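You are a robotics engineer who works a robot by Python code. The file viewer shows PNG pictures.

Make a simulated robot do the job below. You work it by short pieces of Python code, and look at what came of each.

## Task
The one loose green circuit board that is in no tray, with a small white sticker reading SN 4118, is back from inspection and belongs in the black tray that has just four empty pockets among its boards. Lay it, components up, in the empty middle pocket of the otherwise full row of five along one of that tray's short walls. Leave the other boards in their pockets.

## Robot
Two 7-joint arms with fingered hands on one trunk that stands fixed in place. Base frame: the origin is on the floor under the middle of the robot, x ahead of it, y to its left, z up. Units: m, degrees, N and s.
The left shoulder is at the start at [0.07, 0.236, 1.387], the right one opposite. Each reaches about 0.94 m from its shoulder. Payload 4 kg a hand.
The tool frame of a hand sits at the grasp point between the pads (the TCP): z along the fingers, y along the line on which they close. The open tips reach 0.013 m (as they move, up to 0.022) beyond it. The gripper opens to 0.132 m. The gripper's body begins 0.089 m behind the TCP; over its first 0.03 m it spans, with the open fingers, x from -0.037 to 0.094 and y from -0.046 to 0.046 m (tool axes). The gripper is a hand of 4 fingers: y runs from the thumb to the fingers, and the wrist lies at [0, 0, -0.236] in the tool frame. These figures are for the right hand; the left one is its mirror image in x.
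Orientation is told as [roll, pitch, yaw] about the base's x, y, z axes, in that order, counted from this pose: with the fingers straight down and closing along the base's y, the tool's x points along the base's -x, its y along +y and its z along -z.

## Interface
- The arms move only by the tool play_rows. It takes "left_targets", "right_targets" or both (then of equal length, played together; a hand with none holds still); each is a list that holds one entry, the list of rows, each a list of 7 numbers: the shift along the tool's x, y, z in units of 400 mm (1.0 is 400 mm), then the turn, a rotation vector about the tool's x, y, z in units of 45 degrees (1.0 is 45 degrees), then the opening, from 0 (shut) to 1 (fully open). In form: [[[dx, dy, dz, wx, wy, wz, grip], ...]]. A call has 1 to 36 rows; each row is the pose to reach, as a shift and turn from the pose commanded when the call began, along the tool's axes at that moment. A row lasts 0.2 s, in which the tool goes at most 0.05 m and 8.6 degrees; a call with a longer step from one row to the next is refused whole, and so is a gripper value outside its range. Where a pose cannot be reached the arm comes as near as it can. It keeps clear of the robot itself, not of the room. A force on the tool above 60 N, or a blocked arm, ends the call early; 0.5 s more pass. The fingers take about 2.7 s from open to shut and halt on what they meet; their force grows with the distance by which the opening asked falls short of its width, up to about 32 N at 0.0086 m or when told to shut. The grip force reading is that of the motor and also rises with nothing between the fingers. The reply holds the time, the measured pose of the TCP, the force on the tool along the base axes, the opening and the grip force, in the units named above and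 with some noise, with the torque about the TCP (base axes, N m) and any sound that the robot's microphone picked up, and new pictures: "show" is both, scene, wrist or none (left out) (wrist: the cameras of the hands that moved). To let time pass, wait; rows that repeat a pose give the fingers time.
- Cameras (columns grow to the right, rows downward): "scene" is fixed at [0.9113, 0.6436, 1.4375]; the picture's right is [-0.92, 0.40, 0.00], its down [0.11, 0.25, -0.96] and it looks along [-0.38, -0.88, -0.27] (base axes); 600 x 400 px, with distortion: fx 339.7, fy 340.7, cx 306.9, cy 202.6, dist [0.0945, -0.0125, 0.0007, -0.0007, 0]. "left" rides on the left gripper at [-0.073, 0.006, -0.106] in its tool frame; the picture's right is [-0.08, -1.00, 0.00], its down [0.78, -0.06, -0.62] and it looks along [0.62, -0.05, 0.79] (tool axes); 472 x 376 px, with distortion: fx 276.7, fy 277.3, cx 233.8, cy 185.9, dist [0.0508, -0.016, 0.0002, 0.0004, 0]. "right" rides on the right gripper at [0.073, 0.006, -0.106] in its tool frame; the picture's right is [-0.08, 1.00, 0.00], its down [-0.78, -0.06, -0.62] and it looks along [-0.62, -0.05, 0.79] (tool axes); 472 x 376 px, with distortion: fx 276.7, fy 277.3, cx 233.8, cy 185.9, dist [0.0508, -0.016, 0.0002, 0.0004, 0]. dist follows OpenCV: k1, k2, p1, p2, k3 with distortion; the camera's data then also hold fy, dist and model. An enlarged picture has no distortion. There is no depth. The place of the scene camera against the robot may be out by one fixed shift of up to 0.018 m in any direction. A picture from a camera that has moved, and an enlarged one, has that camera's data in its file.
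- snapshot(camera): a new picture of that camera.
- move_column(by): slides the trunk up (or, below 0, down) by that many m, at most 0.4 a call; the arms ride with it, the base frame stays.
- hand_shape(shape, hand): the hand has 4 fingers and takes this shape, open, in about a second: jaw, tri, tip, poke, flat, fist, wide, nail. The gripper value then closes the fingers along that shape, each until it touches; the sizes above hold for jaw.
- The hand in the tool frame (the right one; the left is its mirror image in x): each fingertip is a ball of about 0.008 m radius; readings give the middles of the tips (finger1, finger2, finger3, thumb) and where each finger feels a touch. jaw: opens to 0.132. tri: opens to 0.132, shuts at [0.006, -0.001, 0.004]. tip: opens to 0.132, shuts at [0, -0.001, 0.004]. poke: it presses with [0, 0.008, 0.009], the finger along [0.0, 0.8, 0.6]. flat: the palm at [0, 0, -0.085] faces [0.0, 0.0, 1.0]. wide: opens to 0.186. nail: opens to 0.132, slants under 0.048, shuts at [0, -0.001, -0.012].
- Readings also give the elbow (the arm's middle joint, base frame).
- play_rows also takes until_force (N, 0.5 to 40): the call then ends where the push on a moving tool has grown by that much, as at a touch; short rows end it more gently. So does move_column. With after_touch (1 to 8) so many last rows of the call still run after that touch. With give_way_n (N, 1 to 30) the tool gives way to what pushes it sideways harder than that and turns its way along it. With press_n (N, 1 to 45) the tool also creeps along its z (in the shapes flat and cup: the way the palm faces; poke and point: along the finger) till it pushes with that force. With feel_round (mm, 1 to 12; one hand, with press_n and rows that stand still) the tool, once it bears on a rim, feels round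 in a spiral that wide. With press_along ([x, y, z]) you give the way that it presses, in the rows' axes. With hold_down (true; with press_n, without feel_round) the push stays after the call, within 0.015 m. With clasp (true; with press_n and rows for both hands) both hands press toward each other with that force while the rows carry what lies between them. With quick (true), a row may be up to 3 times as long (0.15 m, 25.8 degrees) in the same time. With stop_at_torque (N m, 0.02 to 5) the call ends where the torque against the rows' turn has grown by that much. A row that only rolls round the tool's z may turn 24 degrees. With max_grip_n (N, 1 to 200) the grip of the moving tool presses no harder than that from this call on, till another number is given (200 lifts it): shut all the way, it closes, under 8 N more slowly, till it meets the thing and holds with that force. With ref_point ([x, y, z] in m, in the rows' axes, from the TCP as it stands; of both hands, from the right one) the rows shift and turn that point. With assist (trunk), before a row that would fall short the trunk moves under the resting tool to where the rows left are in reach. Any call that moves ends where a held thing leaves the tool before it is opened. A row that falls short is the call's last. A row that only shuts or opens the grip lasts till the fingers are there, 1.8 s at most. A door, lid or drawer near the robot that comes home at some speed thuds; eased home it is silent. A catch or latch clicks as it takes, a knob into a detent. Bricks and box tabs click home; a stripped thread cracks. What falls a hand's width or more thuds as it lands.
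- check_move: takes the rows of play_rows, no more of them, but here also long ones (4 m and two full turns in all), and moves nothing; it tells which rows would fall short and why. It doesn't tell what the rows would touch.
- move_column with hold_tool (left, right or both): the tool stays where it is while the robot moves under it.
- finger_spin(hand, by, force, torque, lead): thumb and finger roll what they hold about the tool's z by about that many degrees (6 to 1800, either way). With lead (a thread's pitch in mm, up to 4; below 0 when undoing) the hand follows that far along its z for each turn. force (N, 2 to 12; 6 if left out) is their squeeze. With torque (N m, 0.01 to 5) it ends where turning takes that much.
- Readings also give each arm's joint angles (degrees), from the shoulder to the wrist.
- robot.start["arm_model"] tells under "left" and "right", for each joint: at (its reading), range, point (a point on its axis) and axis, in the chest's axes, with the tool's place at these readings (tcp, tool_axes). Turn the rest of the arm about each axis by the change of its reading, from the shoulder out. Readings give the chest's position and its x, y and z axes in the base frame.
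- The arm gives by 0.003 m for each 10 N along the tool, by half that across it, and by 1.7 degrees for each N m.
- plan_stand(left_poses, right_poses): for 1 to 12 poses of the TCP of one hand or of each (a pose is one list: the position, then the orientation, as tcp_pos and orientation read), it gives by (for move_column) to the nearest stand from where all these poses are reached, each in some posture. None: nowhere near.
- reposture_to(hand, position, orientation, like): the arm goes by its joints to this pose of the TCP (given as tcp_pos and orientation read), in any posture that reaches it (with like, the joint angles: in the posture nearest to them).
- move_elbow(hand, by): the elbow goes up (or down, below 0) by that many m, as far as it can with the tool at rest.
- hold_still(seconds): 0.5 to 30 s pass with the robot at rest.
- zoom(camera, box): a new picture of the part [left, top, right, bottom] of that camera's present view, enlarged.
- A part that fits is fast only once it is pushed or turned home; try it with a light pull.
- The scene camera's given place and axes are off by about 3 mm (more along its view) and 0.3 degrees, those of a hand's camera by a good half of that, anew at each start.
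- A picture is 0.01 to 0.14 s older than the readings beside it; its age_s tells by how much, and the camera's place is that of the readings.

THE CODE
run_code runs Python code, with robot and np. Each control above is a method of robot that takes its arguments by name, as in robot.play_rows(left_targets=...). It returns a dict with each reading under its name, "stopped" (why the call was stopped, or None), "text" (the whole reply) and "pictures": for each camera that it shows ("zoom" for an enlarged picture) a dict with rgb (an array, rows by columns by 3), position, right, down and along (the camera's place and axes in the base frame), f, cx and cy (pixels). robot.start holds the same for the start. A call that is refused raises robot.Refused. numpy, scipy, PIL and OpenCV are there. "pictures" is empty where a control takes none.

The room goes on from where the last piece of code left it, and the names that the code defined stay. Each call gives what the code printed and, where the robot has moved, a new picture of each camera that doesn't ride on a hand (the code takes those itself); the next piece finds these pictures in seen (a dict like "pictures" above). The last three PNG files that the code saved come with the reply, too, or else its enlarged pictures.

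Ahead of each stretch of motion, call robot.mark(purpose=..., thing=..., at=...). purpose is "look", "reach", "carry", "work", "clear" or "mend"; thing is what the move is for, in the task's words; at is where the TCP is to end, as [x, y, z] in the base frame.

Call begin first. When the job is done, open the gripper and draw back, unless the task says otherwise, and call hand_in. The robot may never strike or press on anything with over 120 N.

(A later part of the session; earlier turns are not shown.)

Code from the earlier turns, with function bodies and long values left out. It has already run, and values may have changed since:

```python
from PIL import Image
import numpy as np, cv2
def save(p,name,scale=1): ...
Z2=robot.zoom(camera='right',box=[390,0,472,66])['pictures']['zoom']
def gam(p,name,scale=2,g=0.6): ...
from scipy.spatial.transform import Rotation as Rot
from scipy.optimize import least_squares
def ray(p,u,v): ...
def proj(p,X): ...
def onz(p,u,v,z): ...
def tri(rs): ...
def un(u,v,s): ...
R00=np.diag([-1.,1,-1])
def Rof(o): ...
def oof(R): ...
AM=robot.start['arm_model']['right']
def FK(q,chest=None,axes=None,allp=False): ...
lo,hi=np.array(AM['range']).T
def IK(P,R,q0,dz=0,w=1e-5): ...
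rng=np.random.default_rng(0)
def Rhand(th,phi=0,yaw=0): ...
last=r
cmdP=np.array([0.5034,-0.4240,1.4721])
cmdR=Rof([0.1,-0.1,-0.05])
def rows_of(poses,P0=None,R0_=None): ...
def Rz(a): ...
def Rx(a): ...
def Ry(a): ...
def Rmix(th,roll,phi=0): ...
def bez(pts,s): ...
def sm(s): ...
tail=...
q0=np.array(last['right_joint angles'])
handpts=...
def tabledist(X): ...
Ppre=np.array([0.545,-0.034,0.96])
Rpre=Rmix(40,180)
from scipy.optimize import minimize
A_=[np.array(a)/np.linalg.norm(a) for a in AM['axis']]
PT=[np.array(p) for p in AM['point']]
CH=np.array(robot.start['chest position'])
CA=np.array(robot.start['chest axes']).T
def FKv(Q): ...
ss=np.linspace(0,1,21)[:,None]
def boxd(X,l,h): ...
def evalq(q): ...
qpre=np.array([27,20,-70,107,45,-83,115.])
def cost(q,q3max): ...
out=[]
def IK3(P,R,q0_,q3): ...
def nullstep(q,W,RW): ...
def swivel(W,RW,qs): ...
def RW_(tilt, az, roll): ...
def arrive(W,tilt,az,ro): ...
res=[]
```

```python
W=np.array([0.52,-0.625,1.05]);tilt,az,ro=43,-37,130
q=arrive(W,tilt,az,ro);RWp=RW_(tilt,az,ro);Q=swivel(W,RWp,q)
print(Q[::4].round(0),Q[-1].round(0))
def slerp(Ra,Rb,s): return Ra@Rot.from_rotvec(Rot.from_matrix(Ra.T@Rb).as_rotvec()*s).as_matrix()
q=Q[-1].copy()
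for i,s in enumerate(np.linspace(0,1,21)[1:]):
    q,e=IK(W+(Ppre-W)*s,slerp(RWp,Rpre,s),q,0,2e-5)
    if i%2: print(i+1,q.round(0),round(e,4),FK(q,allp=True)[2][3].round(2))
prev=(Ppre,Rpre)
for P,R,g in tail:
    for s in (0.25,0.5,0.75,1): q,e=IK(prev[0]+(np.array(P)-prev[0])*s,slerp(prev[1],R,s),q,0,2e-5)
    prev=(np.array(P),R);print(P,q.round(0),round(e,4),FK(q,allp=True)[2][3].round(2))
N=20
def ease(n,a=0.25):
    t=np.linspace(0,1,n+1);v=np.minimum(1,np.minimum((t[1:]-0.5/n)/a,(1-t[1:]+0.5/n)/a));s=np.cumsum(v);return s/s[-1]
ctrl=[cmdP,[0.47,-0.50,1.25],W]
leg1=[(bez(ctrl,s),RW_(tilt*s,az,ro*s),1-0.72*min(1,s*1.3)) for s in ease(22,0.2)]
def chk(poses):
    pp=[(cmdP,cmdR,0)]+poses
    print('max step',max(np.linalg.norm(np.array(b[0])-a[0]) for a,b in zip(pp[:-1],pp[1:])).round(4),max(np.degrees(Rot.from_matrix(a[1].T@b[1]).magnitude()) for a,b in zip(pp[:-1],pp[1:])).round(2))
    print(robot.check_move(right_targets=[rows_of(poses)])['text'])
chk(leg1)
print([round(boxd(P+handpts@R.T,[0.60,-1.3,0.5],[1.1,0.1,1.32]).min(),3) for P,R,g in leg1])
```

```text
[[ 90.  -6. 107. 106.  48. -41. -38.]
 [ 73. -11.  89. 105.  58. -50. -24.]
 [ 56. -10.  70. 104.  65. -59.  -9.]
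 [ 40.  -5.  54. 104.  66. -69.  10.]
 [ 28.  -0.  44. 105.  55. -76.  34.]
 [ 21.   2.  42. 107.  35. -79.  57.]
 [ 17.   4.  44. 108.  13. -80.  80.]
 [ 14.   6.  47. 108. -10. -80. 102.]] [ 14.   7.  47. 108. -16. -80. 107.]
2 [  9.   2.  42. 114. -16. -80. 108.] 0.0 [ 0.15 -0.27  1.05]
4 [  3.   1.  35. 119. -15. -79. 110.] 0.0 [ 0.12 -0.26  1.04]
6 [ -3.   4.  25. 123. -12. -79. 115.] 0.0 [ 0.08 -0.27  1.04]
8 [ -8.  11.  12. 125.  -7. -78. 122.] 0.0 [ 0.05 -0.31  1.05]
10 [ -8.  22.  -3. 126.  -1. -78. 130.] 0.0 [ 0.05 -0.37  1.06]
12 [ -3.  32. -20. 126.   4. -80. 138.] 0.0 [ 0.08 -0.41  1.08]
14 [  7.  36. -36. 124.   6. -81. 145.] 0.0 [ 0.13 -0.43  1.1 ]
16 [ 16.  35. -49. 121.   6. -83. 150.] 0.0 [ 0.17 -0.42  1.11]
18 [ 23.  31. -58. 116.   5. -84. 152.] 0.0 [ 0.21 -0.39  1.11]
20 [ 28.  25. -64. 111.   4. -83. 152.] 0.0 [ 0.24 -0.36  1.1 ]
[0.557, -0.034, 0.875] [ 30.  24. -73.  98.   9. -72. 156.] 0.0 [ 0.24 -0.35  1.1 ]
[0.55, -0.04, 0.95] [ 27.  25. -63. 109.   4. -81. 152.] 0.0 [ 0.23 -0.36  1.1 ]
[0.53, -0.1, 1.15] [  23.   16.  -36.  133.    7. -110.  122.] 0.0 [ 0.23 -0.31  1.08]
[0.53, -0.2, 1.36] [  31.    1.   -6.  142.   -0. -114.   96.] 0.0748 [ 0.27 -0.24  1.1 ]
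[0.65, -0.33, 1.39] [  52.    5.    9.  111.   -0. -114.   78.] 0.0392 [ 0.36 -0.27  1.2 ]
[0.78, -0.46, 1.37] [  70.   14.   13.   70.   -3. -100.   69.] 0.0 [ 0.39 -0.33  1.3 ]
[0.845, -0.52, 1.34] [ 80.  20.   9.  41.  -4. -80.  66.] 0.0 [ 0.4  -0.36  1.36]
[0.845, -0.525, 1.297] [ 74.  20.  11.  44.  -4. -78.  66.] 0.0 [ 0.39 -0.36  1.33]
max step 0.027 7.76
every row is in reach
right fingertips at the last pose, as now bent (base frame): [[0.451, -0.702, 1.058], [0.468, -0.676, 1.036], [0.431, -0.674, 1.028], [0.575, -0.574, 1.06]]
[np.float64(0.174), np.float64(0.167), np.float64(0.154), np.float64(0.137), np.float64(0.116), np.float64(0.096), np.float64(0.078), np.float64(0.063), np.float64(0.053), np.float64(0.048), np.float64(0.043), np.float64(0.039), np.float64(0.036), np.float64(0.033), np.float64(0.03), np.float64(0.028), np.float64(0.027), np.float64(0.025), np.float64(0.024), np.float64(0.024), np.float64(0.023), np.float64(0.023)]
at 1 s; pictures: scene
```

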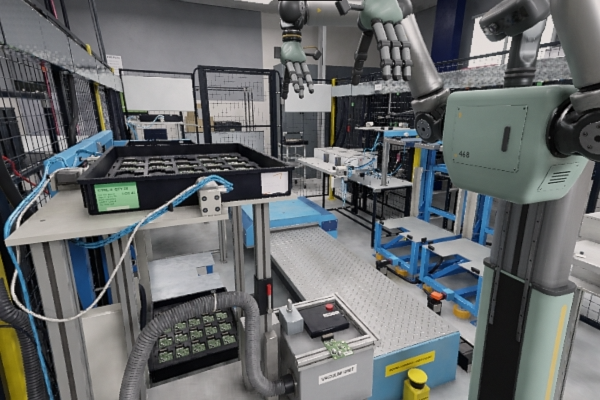

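```python
def brief(r):
    print('stopped',r['stopped'],'t',r['t'])
    for k in r:
        if k.startswith('right') or k.startswith('chest p') or k.startswith('trunk') or 'sound' in k or 'touch' in k or 'heard' in k: print('  ',k,r[k])
def play(poses,**kw):
    global cmdP,cmdR,last
    r=robot.play_rows(right_targets=[rows_of(poses)],**kw);last=r
    if r['stopped'] is None: cmdP,cmdR=np.array(poses[-1][0],float),poses[-1][1]
    else: cmdP,cmdR=np.array(r['right_tcp_pos']),Rof(r['right_orientation'])
    brief(r);print('   err',np.array(r['right_tcp_pos'])-poses[-1][0],np.degrees(Rot.from_matrix(Rof(r['right_orientation'])@poses[-1][1].T).as_rotvec()))
    return r
W=np.array([0.51,-0.625,1.05]);ctrl=[cmdP.copy(),[0.47,-0.50,1.25],W]
leg1=[(bez(ctrl,s),RW_(tilt*s,az,ro*s),1-0.75*min(1,s*1.3)) for s in ease(22,0.2)]
r=play(leg1)
q=np.array(r['right_joint angles']);Q=swivel(W,RWp,q);print(Q[::4].round(0),Q[-1].round(0),FK(Q[-1],allp=True)[2][3])
if r['stopped'] is None and np.abs(Q[:,4]).max()<80 and Q[-1,2]<70 and Q[:,1].min()>-15:
    r=robot.move_elbow(hand='right',by=float(FK(Q[-1],allp=True)[2][3][2]-r['right_elbow'][2]));last=r;print(r['text'])
```

```text
stopped None t 6.5
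   right_tcp_pos [0.5071, -0.6245, 1.0513]
   right_orientation [-12.1, 41.8, 125.3]
   right_wrist_force [-0.1, -0.6, -0.5]
   right_wrist_torque [0.05, -0.03, -0.02]
   right_gripper_width 0.0327
   right_grip_force 0.0
   right_shape tip
   right_fingertips [[0.0229, 0.1022, -0.0126], [0.0003, 0.0243, 0.0053], [-0.0229, 0.101, -0.009], [0.0, -0.026, 0.0039]]
   right_joint angles [96.9, -3.2, 113.6, 109.3, 45.8, -40.3, -46.8]
   right_elbow [0.4147, -0.2441, 1.4149]
   right joints allow a turn about the tool's z of [250.0, -360.0]
   trunk travel left (down, up) [-0.866, 0.074]
   chest position [0.0033, -0.0011, 1.3852]
   err [-0.0029  0.0005  0.0013] [-0.0167 -0.2434 -0.0123]
[[ 97.  -3. 114. 109.  46. -40. -47.]
 [ 79.  -9.  96. 107.  56. -47. -32.]
 [ 62. -10.  78. 105.  64. -57. -17.]
 [ 45.  -7.  60. 105.  68. -67.  -1.]
 [ 31.  -2.  47. 106.  62. -75.  22.]
 [ 23.   1.  43. 108.  44. -79.  46.]
 [ 18.   2.  44. 109.  22. -80.  69.]
 [ 15.   3.  47. 110.  -1. -80.  91.]] [ 14.   5.  49. 110. -18. -80. 107.] [ 0.1718 -0.291   1.0564]
t: 9.4
left_tcp_pos: [0.484, 0.0083, 1.4931]
left_orientation: [0.1, 0.1, -0.2]
left_wrist_force: [0.0, -0.1, -0.3]
left_wrist_torque: [0.0, 0.0, -0.03]
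left_gripper_width: 0.1319
left_grip_force: 0.0
left_shape: jaw
left_fingertips: [[-0.0229, 0.0741, 0.0047], [0.0001, 0.0737, 0.0052], [0.0232, 0.0745, 0.0049], [-0.0004, -0.076, 0.0038]]
left_joint angles: [163.2, -12.9, -144.6, 68.8, -68.2, 90.4, -120.9]
left_elbow: [0.192, 0.1387, 1.699]
right_tcp_pos: [0.5083, -0.6245, 1.0501]
right_orientation: [-12.0, 41.6, 125.4]
right_wrist_force: [0.3, 0.4, 0.0]
right_wrist_torque: [0.0, 0.0, -0.01]
right_gripper_width: 0.0327
right_grip_force: 0.0
right_shape: tip
right_fingertips: [[0.0229, 0.1022, -0.0126], [0.0003, 0.0243, 0.0053], [-0.0235, 0.1033, -0.0123], [0.0, -0.026, 0.0039]]
right_joint angles: [21.7, 0.9, 43.3, 109.2, 43.6, -79.6, 47.1]
right_elbow: [0.2189, -0.2621, 1.0715]
trunk travel left (down, up): [-0.866, 0.074]
chest position: [0.0037, -0.0026, 1.3858]
chest axes: [[1.0, 0.0, -0.0028], [0.0, 1.0, 0.0014], [0.0028, -0.0014, 1.0]]
at 9 s; pictures: scene
```

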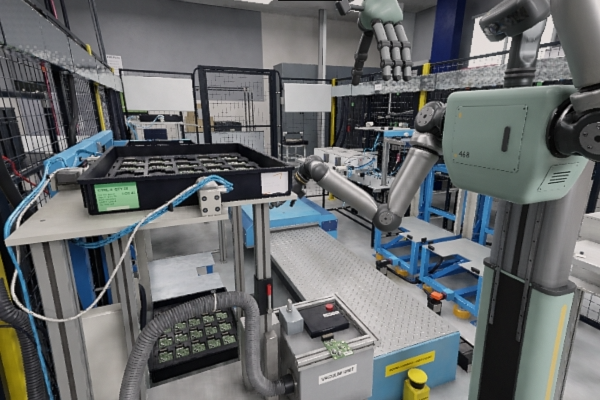

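```python
TH=40;Rg=Rmix(TH,180)
Ppre=np.array([0.553,-0.034,0.912])
ctrl=[cmdP.copy(),[0.50,-0.35,1.02],[0.54,-0.05,1.02],Ppre];Ra=cmdR.copy()
leg2=[(bez(ctrl,s),slerp(Ra,Rg,sm(s/0.85)),0.25-0.07*s) for s in ease(22,0.25)]
chk(leg2)
short=leg2[1::2]
for name,car in [('1',[([0.55,-0.04,0.95],40,0),([0.53,-0.15,1.1],40,0),([0.52,-0.3,1.25],50,0),([0.53,-0.38,1.36],60,0),([0.62,-0.42,1.40],60,4),([0.75,-0.48,1.39],50,8),([0.84,-0.52,1.35],44,12),([0.845,-0.525,1.297],40,12)]),
   ('2',[([0.55,-0.04,0.95],40,0),([0.53,-0.15,1.1],40,0),([0.52,-0.3,1.25],40,0),([0.53,-0.38,1.36],40,0),([0.62,-0.42,1.40],40,4),([0.75,-0.48,1.39],40,8),([0.84,-0.52,1.35],40,12),([0.845,-0.525,1.297],40,12)]),
   ('3',[([0.55,-0.04,0.95],40,0),([0.53,-0.15,1.1],50,0),([0.52,-0.35,1.25],65,0),([0.54,-0.45,1.36],70,0),([0.62,-0.48,1.40],65,4),([0.75,-0.50,1.39],50,8),([0.84,-0.52,1.34],40,12),([0.845,-0.525,1.297],40,12)])]:
    poses=short+[([0.557,-0.034,0.875],Rg,0.2)]+[(P,Rmix(a,180,b),0.2) for P,a,b in car]
    print(name,len(short),robot.check_move(right_targets=[rows_of(poses)])['text'].split('\n')[0])
```

```text
max step 0.05 5.06
every row is in reach
right fingertips at the last pose, as now bent (base frame): [[0.561, -0.135, 0.936], [0.554, -0.058, 0.908], [0.526, -0.136, 0.906], [0.553, -0.007, 0.908]]
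1 11 right hand would fall short: row 15, 16, 17 (row 15: joint 4, 6 at its end (1 is at the shoulder); short by 0.022 m and 1.0 degrees; another posture of the arm reaches the last pose; with assist the robot looks for a place from which the rows are in reach)
2 11 right hand would fall short: row 15, 16, 17, 18, 19 (row 15: joint 6 at its end (1 is at the shoulder); short by 0.09 m and 0.0 degrees; another posture of the arm reaches the last pose; with assist the robot looks for a place from which the rows are in reach)
3 11 right hand would fall short: row 15, 16, 17 (row 15: joint 4, 5 at its end (1 is at the shoulder); short by 0.154 m and 10.0 degrees; another posture of the arm reaches the last pose; with assist the robot looks for a place from which the rows are in reach)
at 9 s; pictures: scene
```

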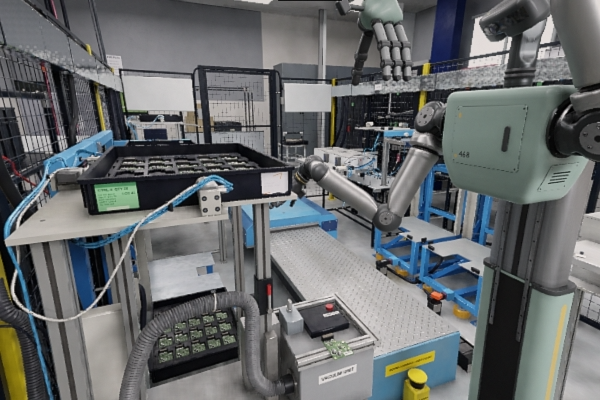

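```python
leg2=[(bez(ctrl,s),slerp(Ra,Rg,sm(s/0.85)),0.25-0.07*s) for s in ease(24,0.25)]
robot.mark(purpose='reach',thing='loose green circuit board SN 4118',at=[0.557,-0.034,0.873])
r=play(leg2)
R2=robot.snapshot(camera='right')['pictures']['right']; gam(R2,'r2.png',2,1)
S2=robot.zoom(camera='scene',box=[290,295,380,365])['pictures']['zoom']; gam(S2,'s2.png',2,1)
c=proj(R2,[0.552,-0.005,0.865])[0];print(c)
Z2b=robot.zoom(camera='right',box=[int(c[0]-85),int(c[1]-68),int(c[0]+85),int(c[1]+68)])['pictures']['zoom']; gam(Z2b,'z2b.png',2.5,1)
```

```text
stopped None t 14.6
   right_tcp_pos [0.552, -0.0339, 0.9128]
   right_orientation [0.0, 40.0, 180.0]
   right_wrist_force [-0.1, -0.2, -0.7]
   right_wrist_torque [0.0, 0.02, 0.0]
   right_gripper_width 0.0223
   right_grip_force 0.0
   right_shape tip
   right_fingertips [[0.0227, 0.1036, -0.012], [0.0, 0.0193, 0.0055], [-0.0236, 0.1007, -0.0096], [0.0005, -0.0223, 0.0041]]
   right_joint angles [20.3, 17.7, -64.8, 102.2, 42.4, -74.0, 114.4]
   right_elbow [0.1999, -0.3148, 1.0687]
   right joints allow a turn about the tool's z of [100.0, -360.0]
   trunk travel left (down, up) [-0.866, 0.074]
   chest position [0.0031, -0.0013, 1.3862]
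   err [-0.001   0.0001  0.0008] [-0. -0. -0.]
[191.8932 177.221 ]
at 15 s; pictures: scene, r2.png, s2.png, z2b.png
```

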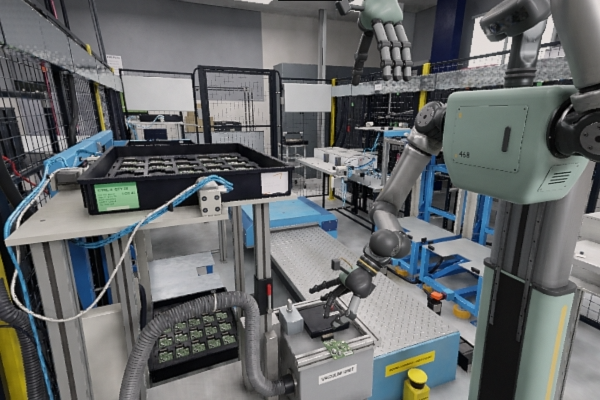

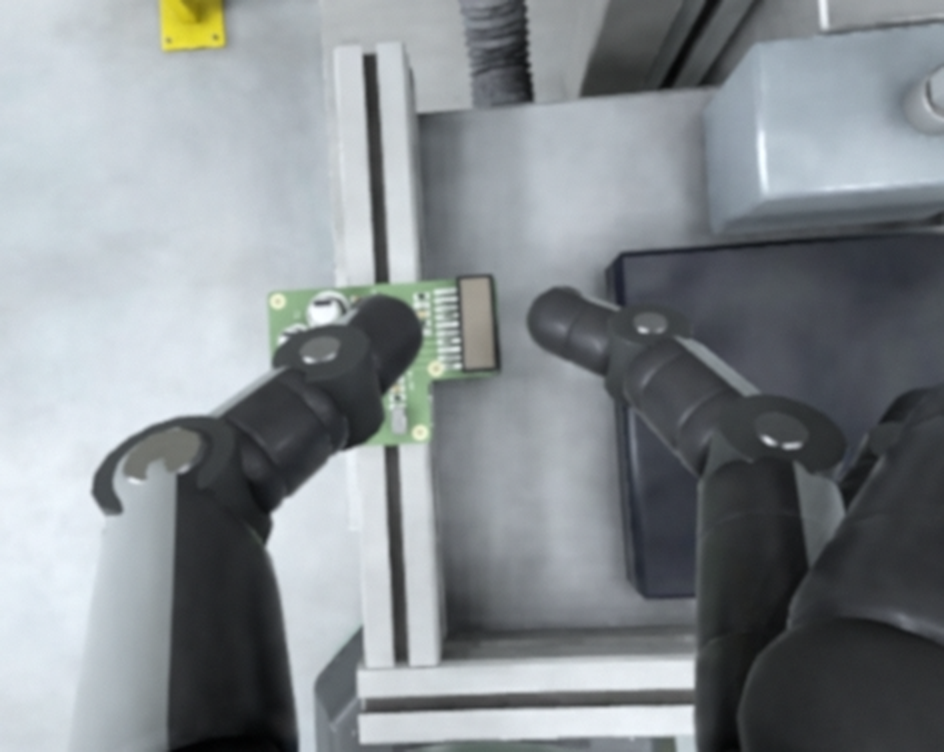

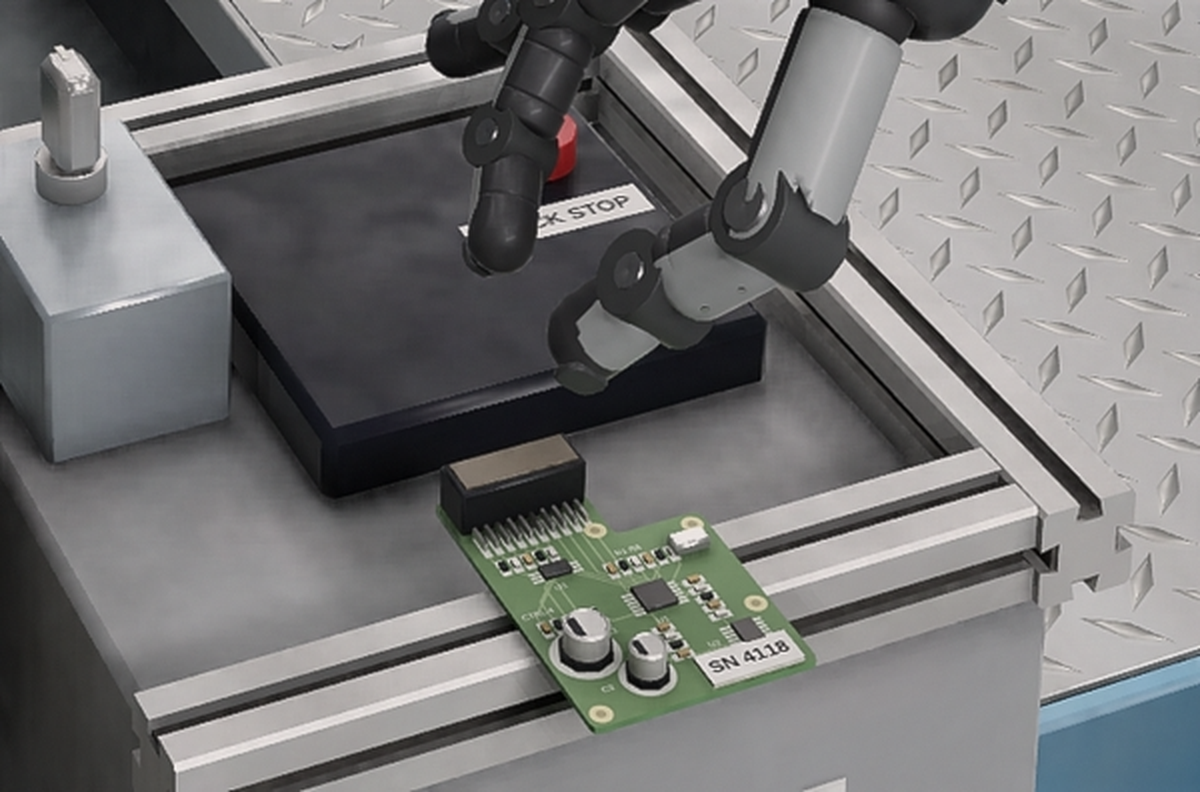

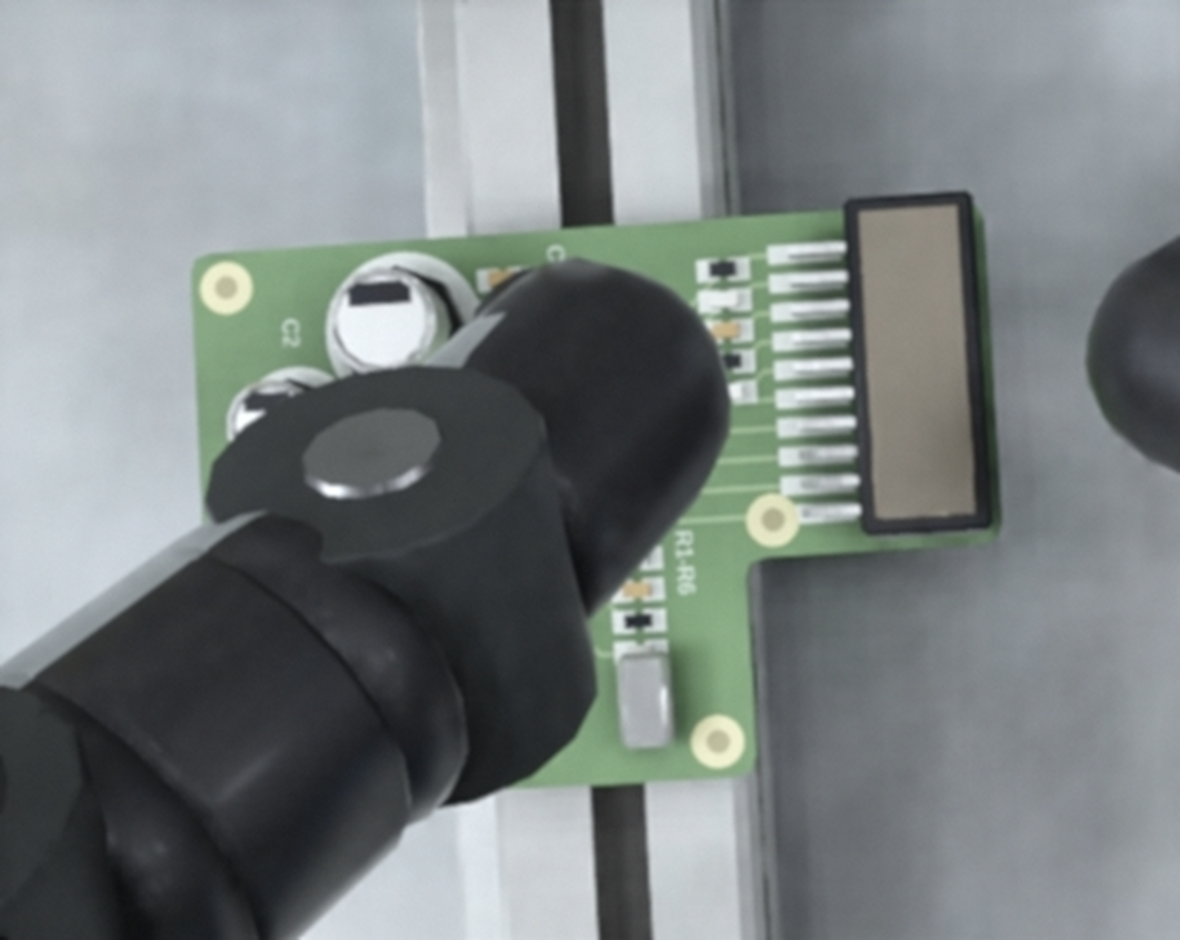

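```python
F={'A':((595,531),(772,520),(283,104)),'B':((691,523),(717,742),(336,6)),'D':((601,714),(226,288),(455,202)),
 't1':((449,464),(957,204),(195,236)),'t2':((562,437),(977,514),(227,110)),'t3':((578,459),(875,519),(263,110)),'t4':((466,487),(858,211),(232,234))}
for n,(a,b,c) in F.items():
    X,e=tri([ray(S2,*un(*a,2)),ray(Z2b,*un(*b,2.5))]);X2,e2=tri([ray(Z2,*un(*c,1.5)),ray(Z2b,*un(*b,2.5))])
    print(n,X,np.round(e,4),' hand-hand',X2,np.round(e2,4))
for z in (0.860,0.8625,0.865):
    a=onz(Z2b,*un(192,258,2.5),z);b=onz(Z2b,*un(985,208,2.5),z);c=onz(Z2b,*un(700,217,2.5),z);d=onz(Z2b,*un(735,775,2.5),z)
    print(z,np.linalg.norm(a-b),np.linalg.norm(c-d),a,b,np.degrees(np.arctan2(*(a-b)[:2])))
Pm=np.array(last['right_tcp_pos']);Rm=Rof(last['right_orientation'])
tips=Pm+np.array(last['right_fingertips'])@Rm.T;print(tips)
from PIL import ImageDraw
def overlay(p,name,s,balls=(),pts=(),lines=(),g=1):
    a=(255*(p['rgb']/255.)**g).astype(np.uint8);im=Image.fromarray(a).resize((int(a.shape[1]*s),int(a.shape[0]*s)),Image.LANCZOS);d=ImageDraw.Draw(im)
    T=lambda X:(proj(p,X)+0.5)*s-0.5
    for X,rad in balls:
        c=T(X)[0];dist=(X-p['position'])@p['along'];rr=p['f']*s*rad/dist
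        d.ellipse([c[0]-rr,c[1]-rr,c[0]+rr,c[1]+rr],outline=(255,0,0));d.ellipse([c[0]-2,c[1]-2,c[0]+2,c[1]+2],fill=(255,0,0))
    for X in pts:
        c=T(X)[0];d.ellipse([c[0]-3,c[1]-3,c[0]+3,c[1]+3],fill=(255,0,255))
    for L in lines: d.line([tuple(x) for x in T(np.array(L))],fill=(255,255,0),width=1)
    im.save(name)
S3=robot.zoom(camera='scene',box=[315,305,360,350])['pictures']['zoom']
c=proj(R2,(tips[1]+tips[3])/2)[0]
Z2c=robot.zoom(camera='right',box=[int(c[0]-90),int(c[1]-60),int(c[0]+90),int(c[1]+80)])['pictures']['zoom']
overlay(S3,'s3.png',2.5,[(tips[1],0.008),(tips[3],0.0095)]);overlay(Z2c,'z2c.png',2.5,[(tips[1],0.008),(tips[3],0.0095)])
```

```text
A [ 0.5466 -0.0207  0.861 ] [0.0001 0.0001]  hand-hand [ 0.5459 -0.0213  0.8667] [0.0006 0.0006]
B [ 0.5262 -0.0144  0.8612] [0.0003 0.0003]  hand-hand [ 0.5259 -0.0147  0.8656] [0.0009 0.0009]
D [0.5721 0.0304 0.8602] [0.0001 0.0001]  hand-hand [0.5691 0.0237 0.8773] [0.0001 0.0001]
t1 [ 0.573  -0.0399  0.8728] [0.0002 0.0002]  hand-hand [ 0.5719 -0.0398  0.8771] [0. 0.]
t2 [ 0.5454 -0.0398  0.8719] [0.0003 0.0003]  hand-hand [ 0.5448 -0.0398  0.8756] [0.0007 0.0007]
t3 [ 0.5457 -0.031   0.8722] [0.0001 0.0001]  hand-hand [ 0.5452 -0.0311  0.8763] [0.0005 0.0005]
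t4 [ 0.573  -0.0313  0.8728] [0.0002 0.0002]  hand-hand [ 0.5717 -0.0315  0.8787] [0.0001 0.0001]
0.86 0.07602601555704133 0.05271761680716696 [0.5753 0.0336 0.86  ] [ 0.5749 -0.0424  0.86  ] 0.3419680455794946
0.8625 0.07497127061313116 0.05198624032538057 [0.5748 0.0326 0.8625] [ 0.5744 -0.0424  0.8625] 0.3419680455794405
0.865 0.07391652566922106 0.051254863843594185 [0.5743 0.0315 0.865 ] [ 0.5739 -0.0424  0.865 ] 0.3419680455794705
[[ 0.5617 -0.1375  0.9366]
 [ 0.5555 -0.0532  0.9086]
 [ 0.5278 -0.1346  0.905 ]
 [ 0.555  -0.0116  0.91  ]]
at 15 s; pictures: s3.png, z2c.png
```

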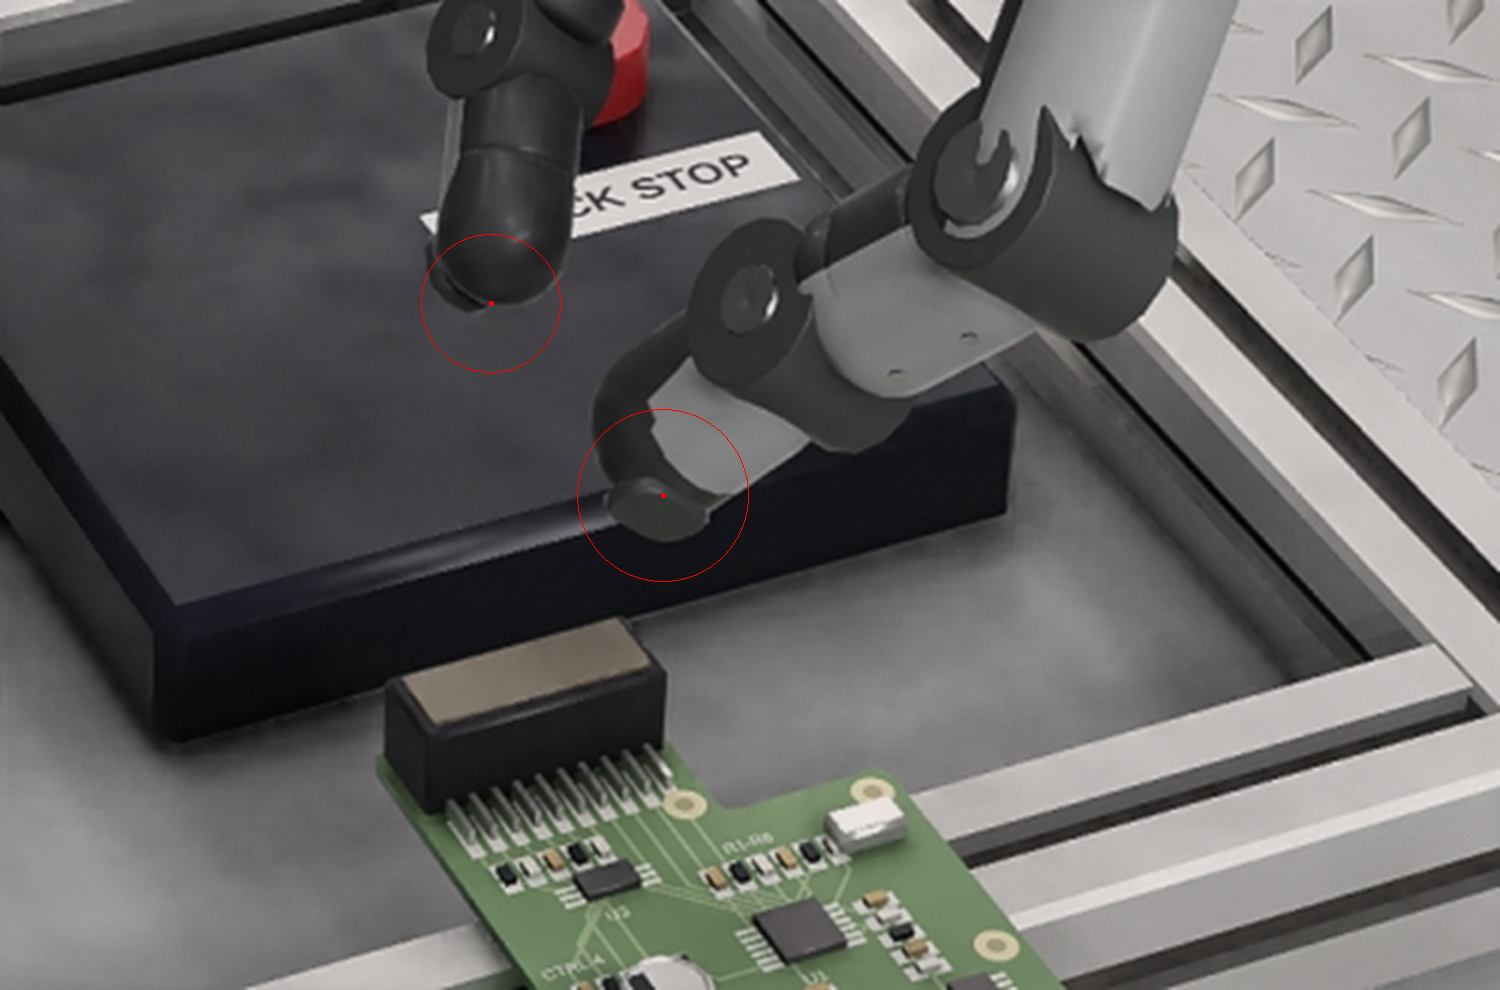

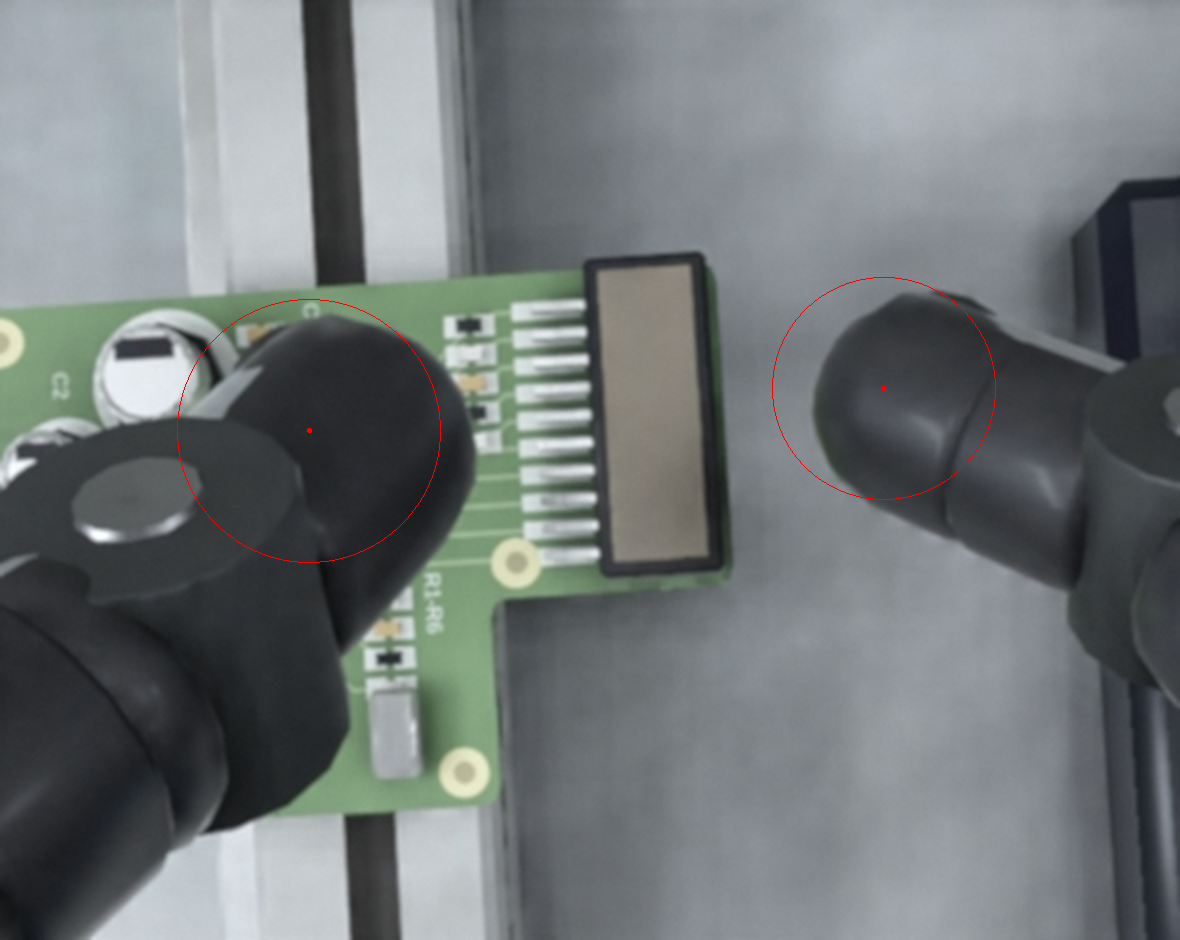

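```python
f2,e=tri([ray(S3,*un(505,237,2.5)),ray(Z2c,*un(922,400,2.5))]);print('f2',f2,e,f2-tips[1])
tb,e=tri([ray(S3,*un(677,424,2.5)),ray(Z2c,*un(345,448,2.5))]);print('th',tb,e,tb-tips[3])
C={}
for n,a,b in [('t1',(399,679),(692,264)),('t2',(621,619),(709,557)),('t3',(651,664),(613,562)),('t4',(433,725),(596,270)),('A',(684,804),(517,563)),('B',(872,792),(464,772))]:
    C[n],e=tri([ray(S3,*un(*a,2.5)),ray(Z2c,*un(*b,2.5))]);print(n,C[n],np.round(e,4))
print('top centre',np.mean([C[k] for k in('t1','t2','t3','t4')],0))
for u,v in [(584,260),(704,251),(724,570),(602,577)]: print(onz(Z2c,*un(u,v,2.5),0.8715))
# heights along the front face of the connector
def onplane(p,u,v,n,d):
    o,r_=ray(p,u,v);n=np.array(n,float);return o+r_*(d-n@o)/(n@r_)
for n,u,v in [('face top',428,740),('face bottom',428,812),('face top R',666,676),('face bot R',662,742),('pin top',452,800),('pin top',652,746)]:
    print(n,onplane(S3,*un(u,v,2.5),[0,1,0],-0.0302))
print('nail',onplane(S3,*un(665,541,2.5),[0,1,0],tb[1]+0.003))
```

```text
f2 [ 0.5534 -0.0548  0.9158] [np.float64(0.0003113527831447059), np.float64(0.00031135278314457955)] [-0.0021 -0.0016  0.0072]
th [ 0.5523 -0.0151  0.9161] [np.float64(0.0006463338470016557), np.float64(0.0006463338470015412)] [-0.0027 -0.0035  0.0061]
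t1 [ 0.5731 -0.0401  0.8722] [0.0002 0.0002]
t2 [ 0.5453 -0.0397  0.8724] [0.0004 0.0004]
t3 [ 0.5457 -0.031   0.8723] [0.0001 0.0001]
t4 [ 0.5731 -0.0311  0.8722] [0.0001 0.0001]
A [ 0.5466 -0.0209  0.861 ] [0.0002 0.0002]
B [ 0.5261 -0.0143  0.8609] [0.0004 0.0004]
top centre [ 0.5593 -0.0355  0.8723]
[ 0.5741 -0.03    0.8715]
[ 0.5742 -0.0412  0.8715]
[ 0.5445 -0.0412  0.8715]
[ 0.5445 -0.0299  0.8715]
face top [ 0.5743 -0.0302  0.8713]
face bottom [ 0.5742 -0.0302  0.8617]
face top R [ 0.544  -0.0302  0.8708]
face bot R [ 0.5443 -0.0302  0.862 ]
pin top [ 0.5712 -0.0302  0.8624]
pin top [ 0.5456 -0.0302  0.8619]
nail [ 0.5544 -0.0121  0.9036]
at 15 s; pictures: none, as the robot has not moved
```

```python
def avgzoom(cam,box,n=4):
    ps=[robot.zoom(camera=cam,box=box)['pictures']['zoom'] for _ in range(n)]
    p=dict(ps[-1]);p['rgb']=np.mean([x['rgb'].astype(float) for x in ps],0);return p
def outline(p,X,rad,n=60):
    d=X-p['position'];L=np.linalg.norm(d);d/=L;a=np.cross(d,[1,0,0.1]);a/=np.linalg.norm(a);b=np.cross(d,a)
    t=np.linspace(0,2*np.pi,n);return X+rad*(np.cos(t)[:,None]*a+np.sin(t)[:,None]*b)
def crop(p,name,box,s,lines=(),pts=(),g=0.7,gain=1.0):
    a=np.clip(255*gain*(p['rgb']/255.)**g,0,255).astype(np.uint8)
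    im=Image.fromarray(a).crop(box);im=im.resize((int(im.width*s),int(im.height*s)),Image.BICUBIC);d=ImageDraw.Draw(im)
    T=lambda X:(proj(p,X)+0.5-np.array(box[:2]))*s-0.5
    for L in lines:
        for c in T(np.array(L)): d.ellipse([c[0]-1,c[1]-1,c[0]+1,c[1]+1],fill=(255,255,0))
    for X in pts:
        c=T(X)[0];d.ellipse([c[0]-3,c[1]-3,c[0]+3,c[1]+3],fill=(255,0,255))
    im.save(name)
S4=avgzoom('scene',[315,305,360,350])
crop(S4,'s4.png',(150,50,370,240),5,[outline(S4,f2,0.008),outline(S4,tb,0.0098)],[f2,tb],0.6,1.3)
crop(Z2c,'z2d.png',(40,80,440,260),3.2,[outline(Z2c,f2,0.008),outline(Z2c,tb,0.0098)],[f2,tb],0.7,1.1)
```

```text
at 15 s; pictures: s4.png, z2d.png
```

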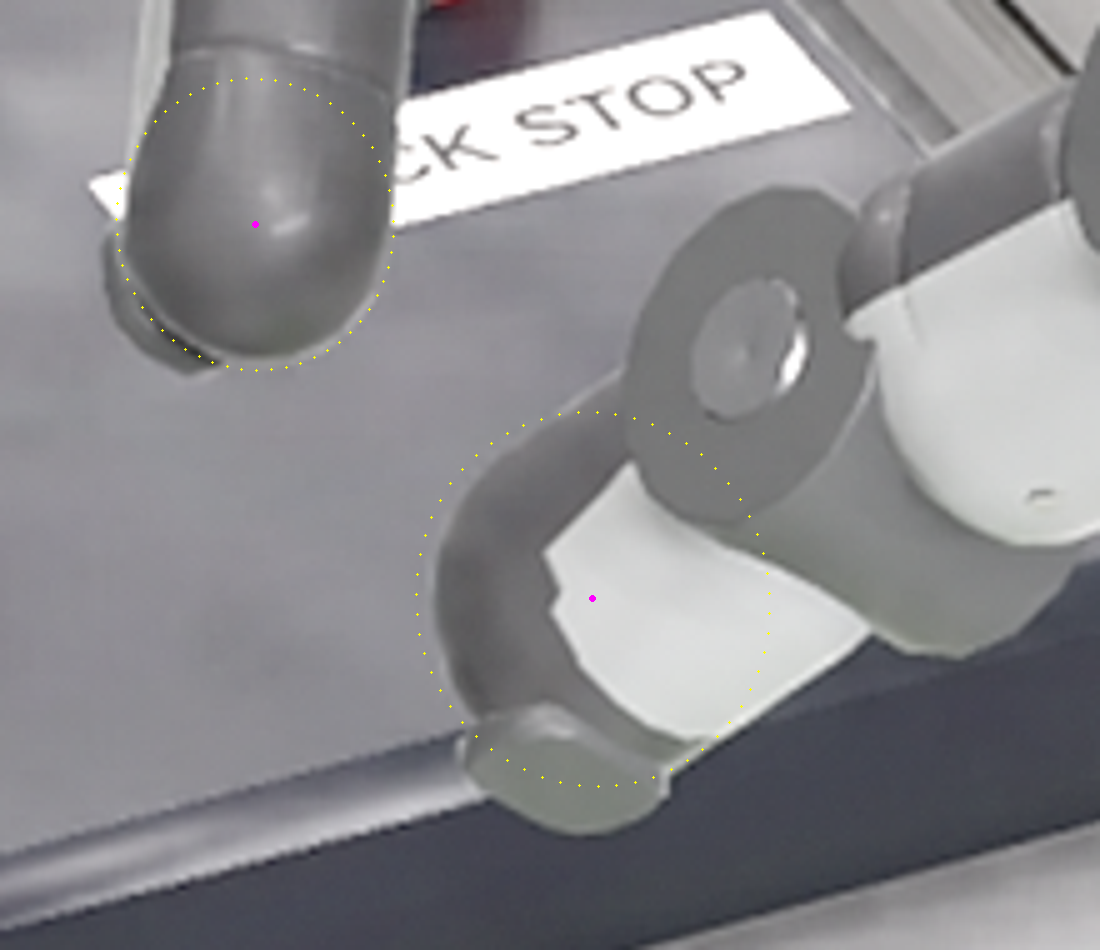

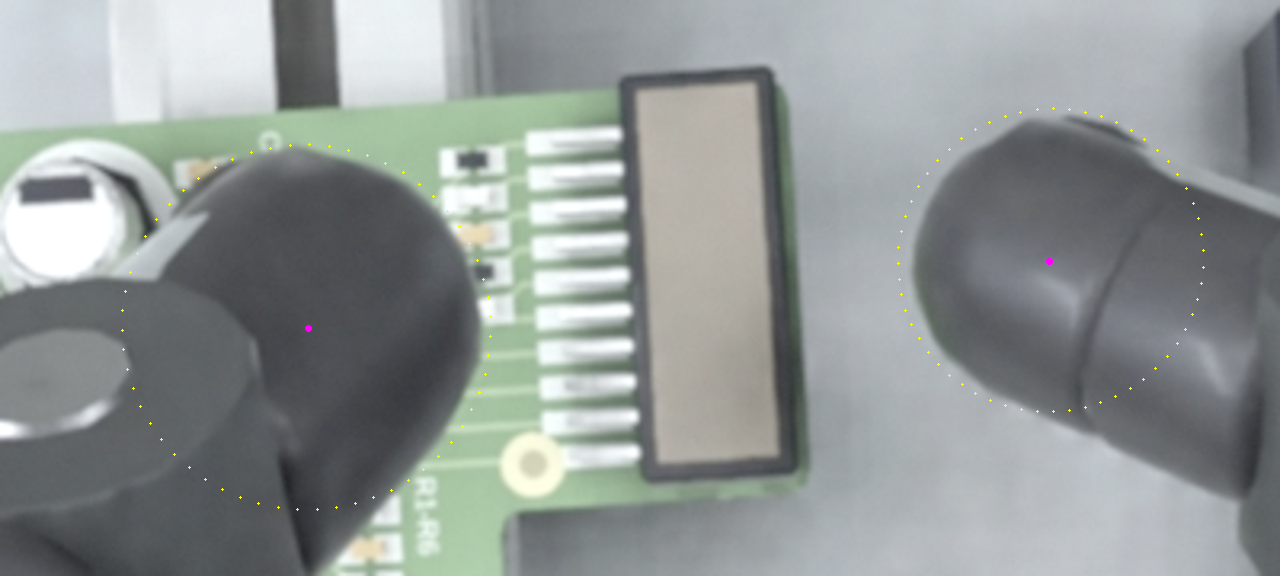

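```python
def line(P1,R1,g0,g1,n,a=0.3):
    P0,R0_=cmdP.copy(),cmdR.copy()
    return [(P0+(np.array(P1)-P0)*s,slerp(R0_,R1,s),g0+(g1-g0)*s) for s in ease(n,a)]
r=play(line([0.555,-0.031,0.870],Rg,0.18,0.18,8),max_grip_n=8)
Pm2=np.array(last['right_tcp_pos']);sh=Pm2-Pm;print(sh)
S5=avgzoom('scene',[315,322,360,367]);Z5h=avgzoom('right',[130,105,330,265])
f2b,tbb=f2+sh,tb+sh
crop(S5,'s5.png',(130,40,400,290),4.5,[outline(S5,f2b,0.008),outline(S5,tbb,0.0098)],[f2b,tbb]+list(C.values()),0.6,1.2)
crop(Z5h,'z5h.png',(0,0,472,376),2.6,[outline(Z5h,f2b,0.008),outline(Z5h,tbb,0.0098)],[f2b,tbb]+list(C.values()),0.8,1.0)
S6=robot.zoom(camera='scene',box=[290,295,380,365])['pictures']['zoom']; gam(S6,'s6.png',2,0.8)
```

```text
stopped None t 16.5
   right_tcp_pos [0.5515, -0.0302, 0.8698]
   right_orientation [0.0, 39.9, -180.0]
   right_wrist_force [0.0, 0.6, 0.9]
   right_wrist_torque [-0.01, 0.0, 0.0]
   right_gripper_width 0.0223
   right_grip_force 0.0
   right_shape tip
   right_fingertips [[0.0227, 0.1036, -0.012], [0.0, 0.0193, 0.0055], [-0.0236, 0.1007, -0.0096], [0.0005, -0.0223, 0.0041]]
   right_joint angles [15.9, 14.9, -60.9, 95.7, 37.9, -66.6, 115.4]
   right_elbow [0.1797, -0.2991, 1.0592]
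   right joints allow a turn about the tool's z of [80.0, -360.0]
   trunk travel left (down, up) [-0.866, 0.074]
   chest position [0.0028, -0.0011, 1.3862]
   err [-0.0035  0.0008 -0.0002] [-0.   0.1  0. ]
[-0.0005  0.0037 -0.043 ]
at 17 s; pictures: scene, s5.png, z5h.png, s6.png
```

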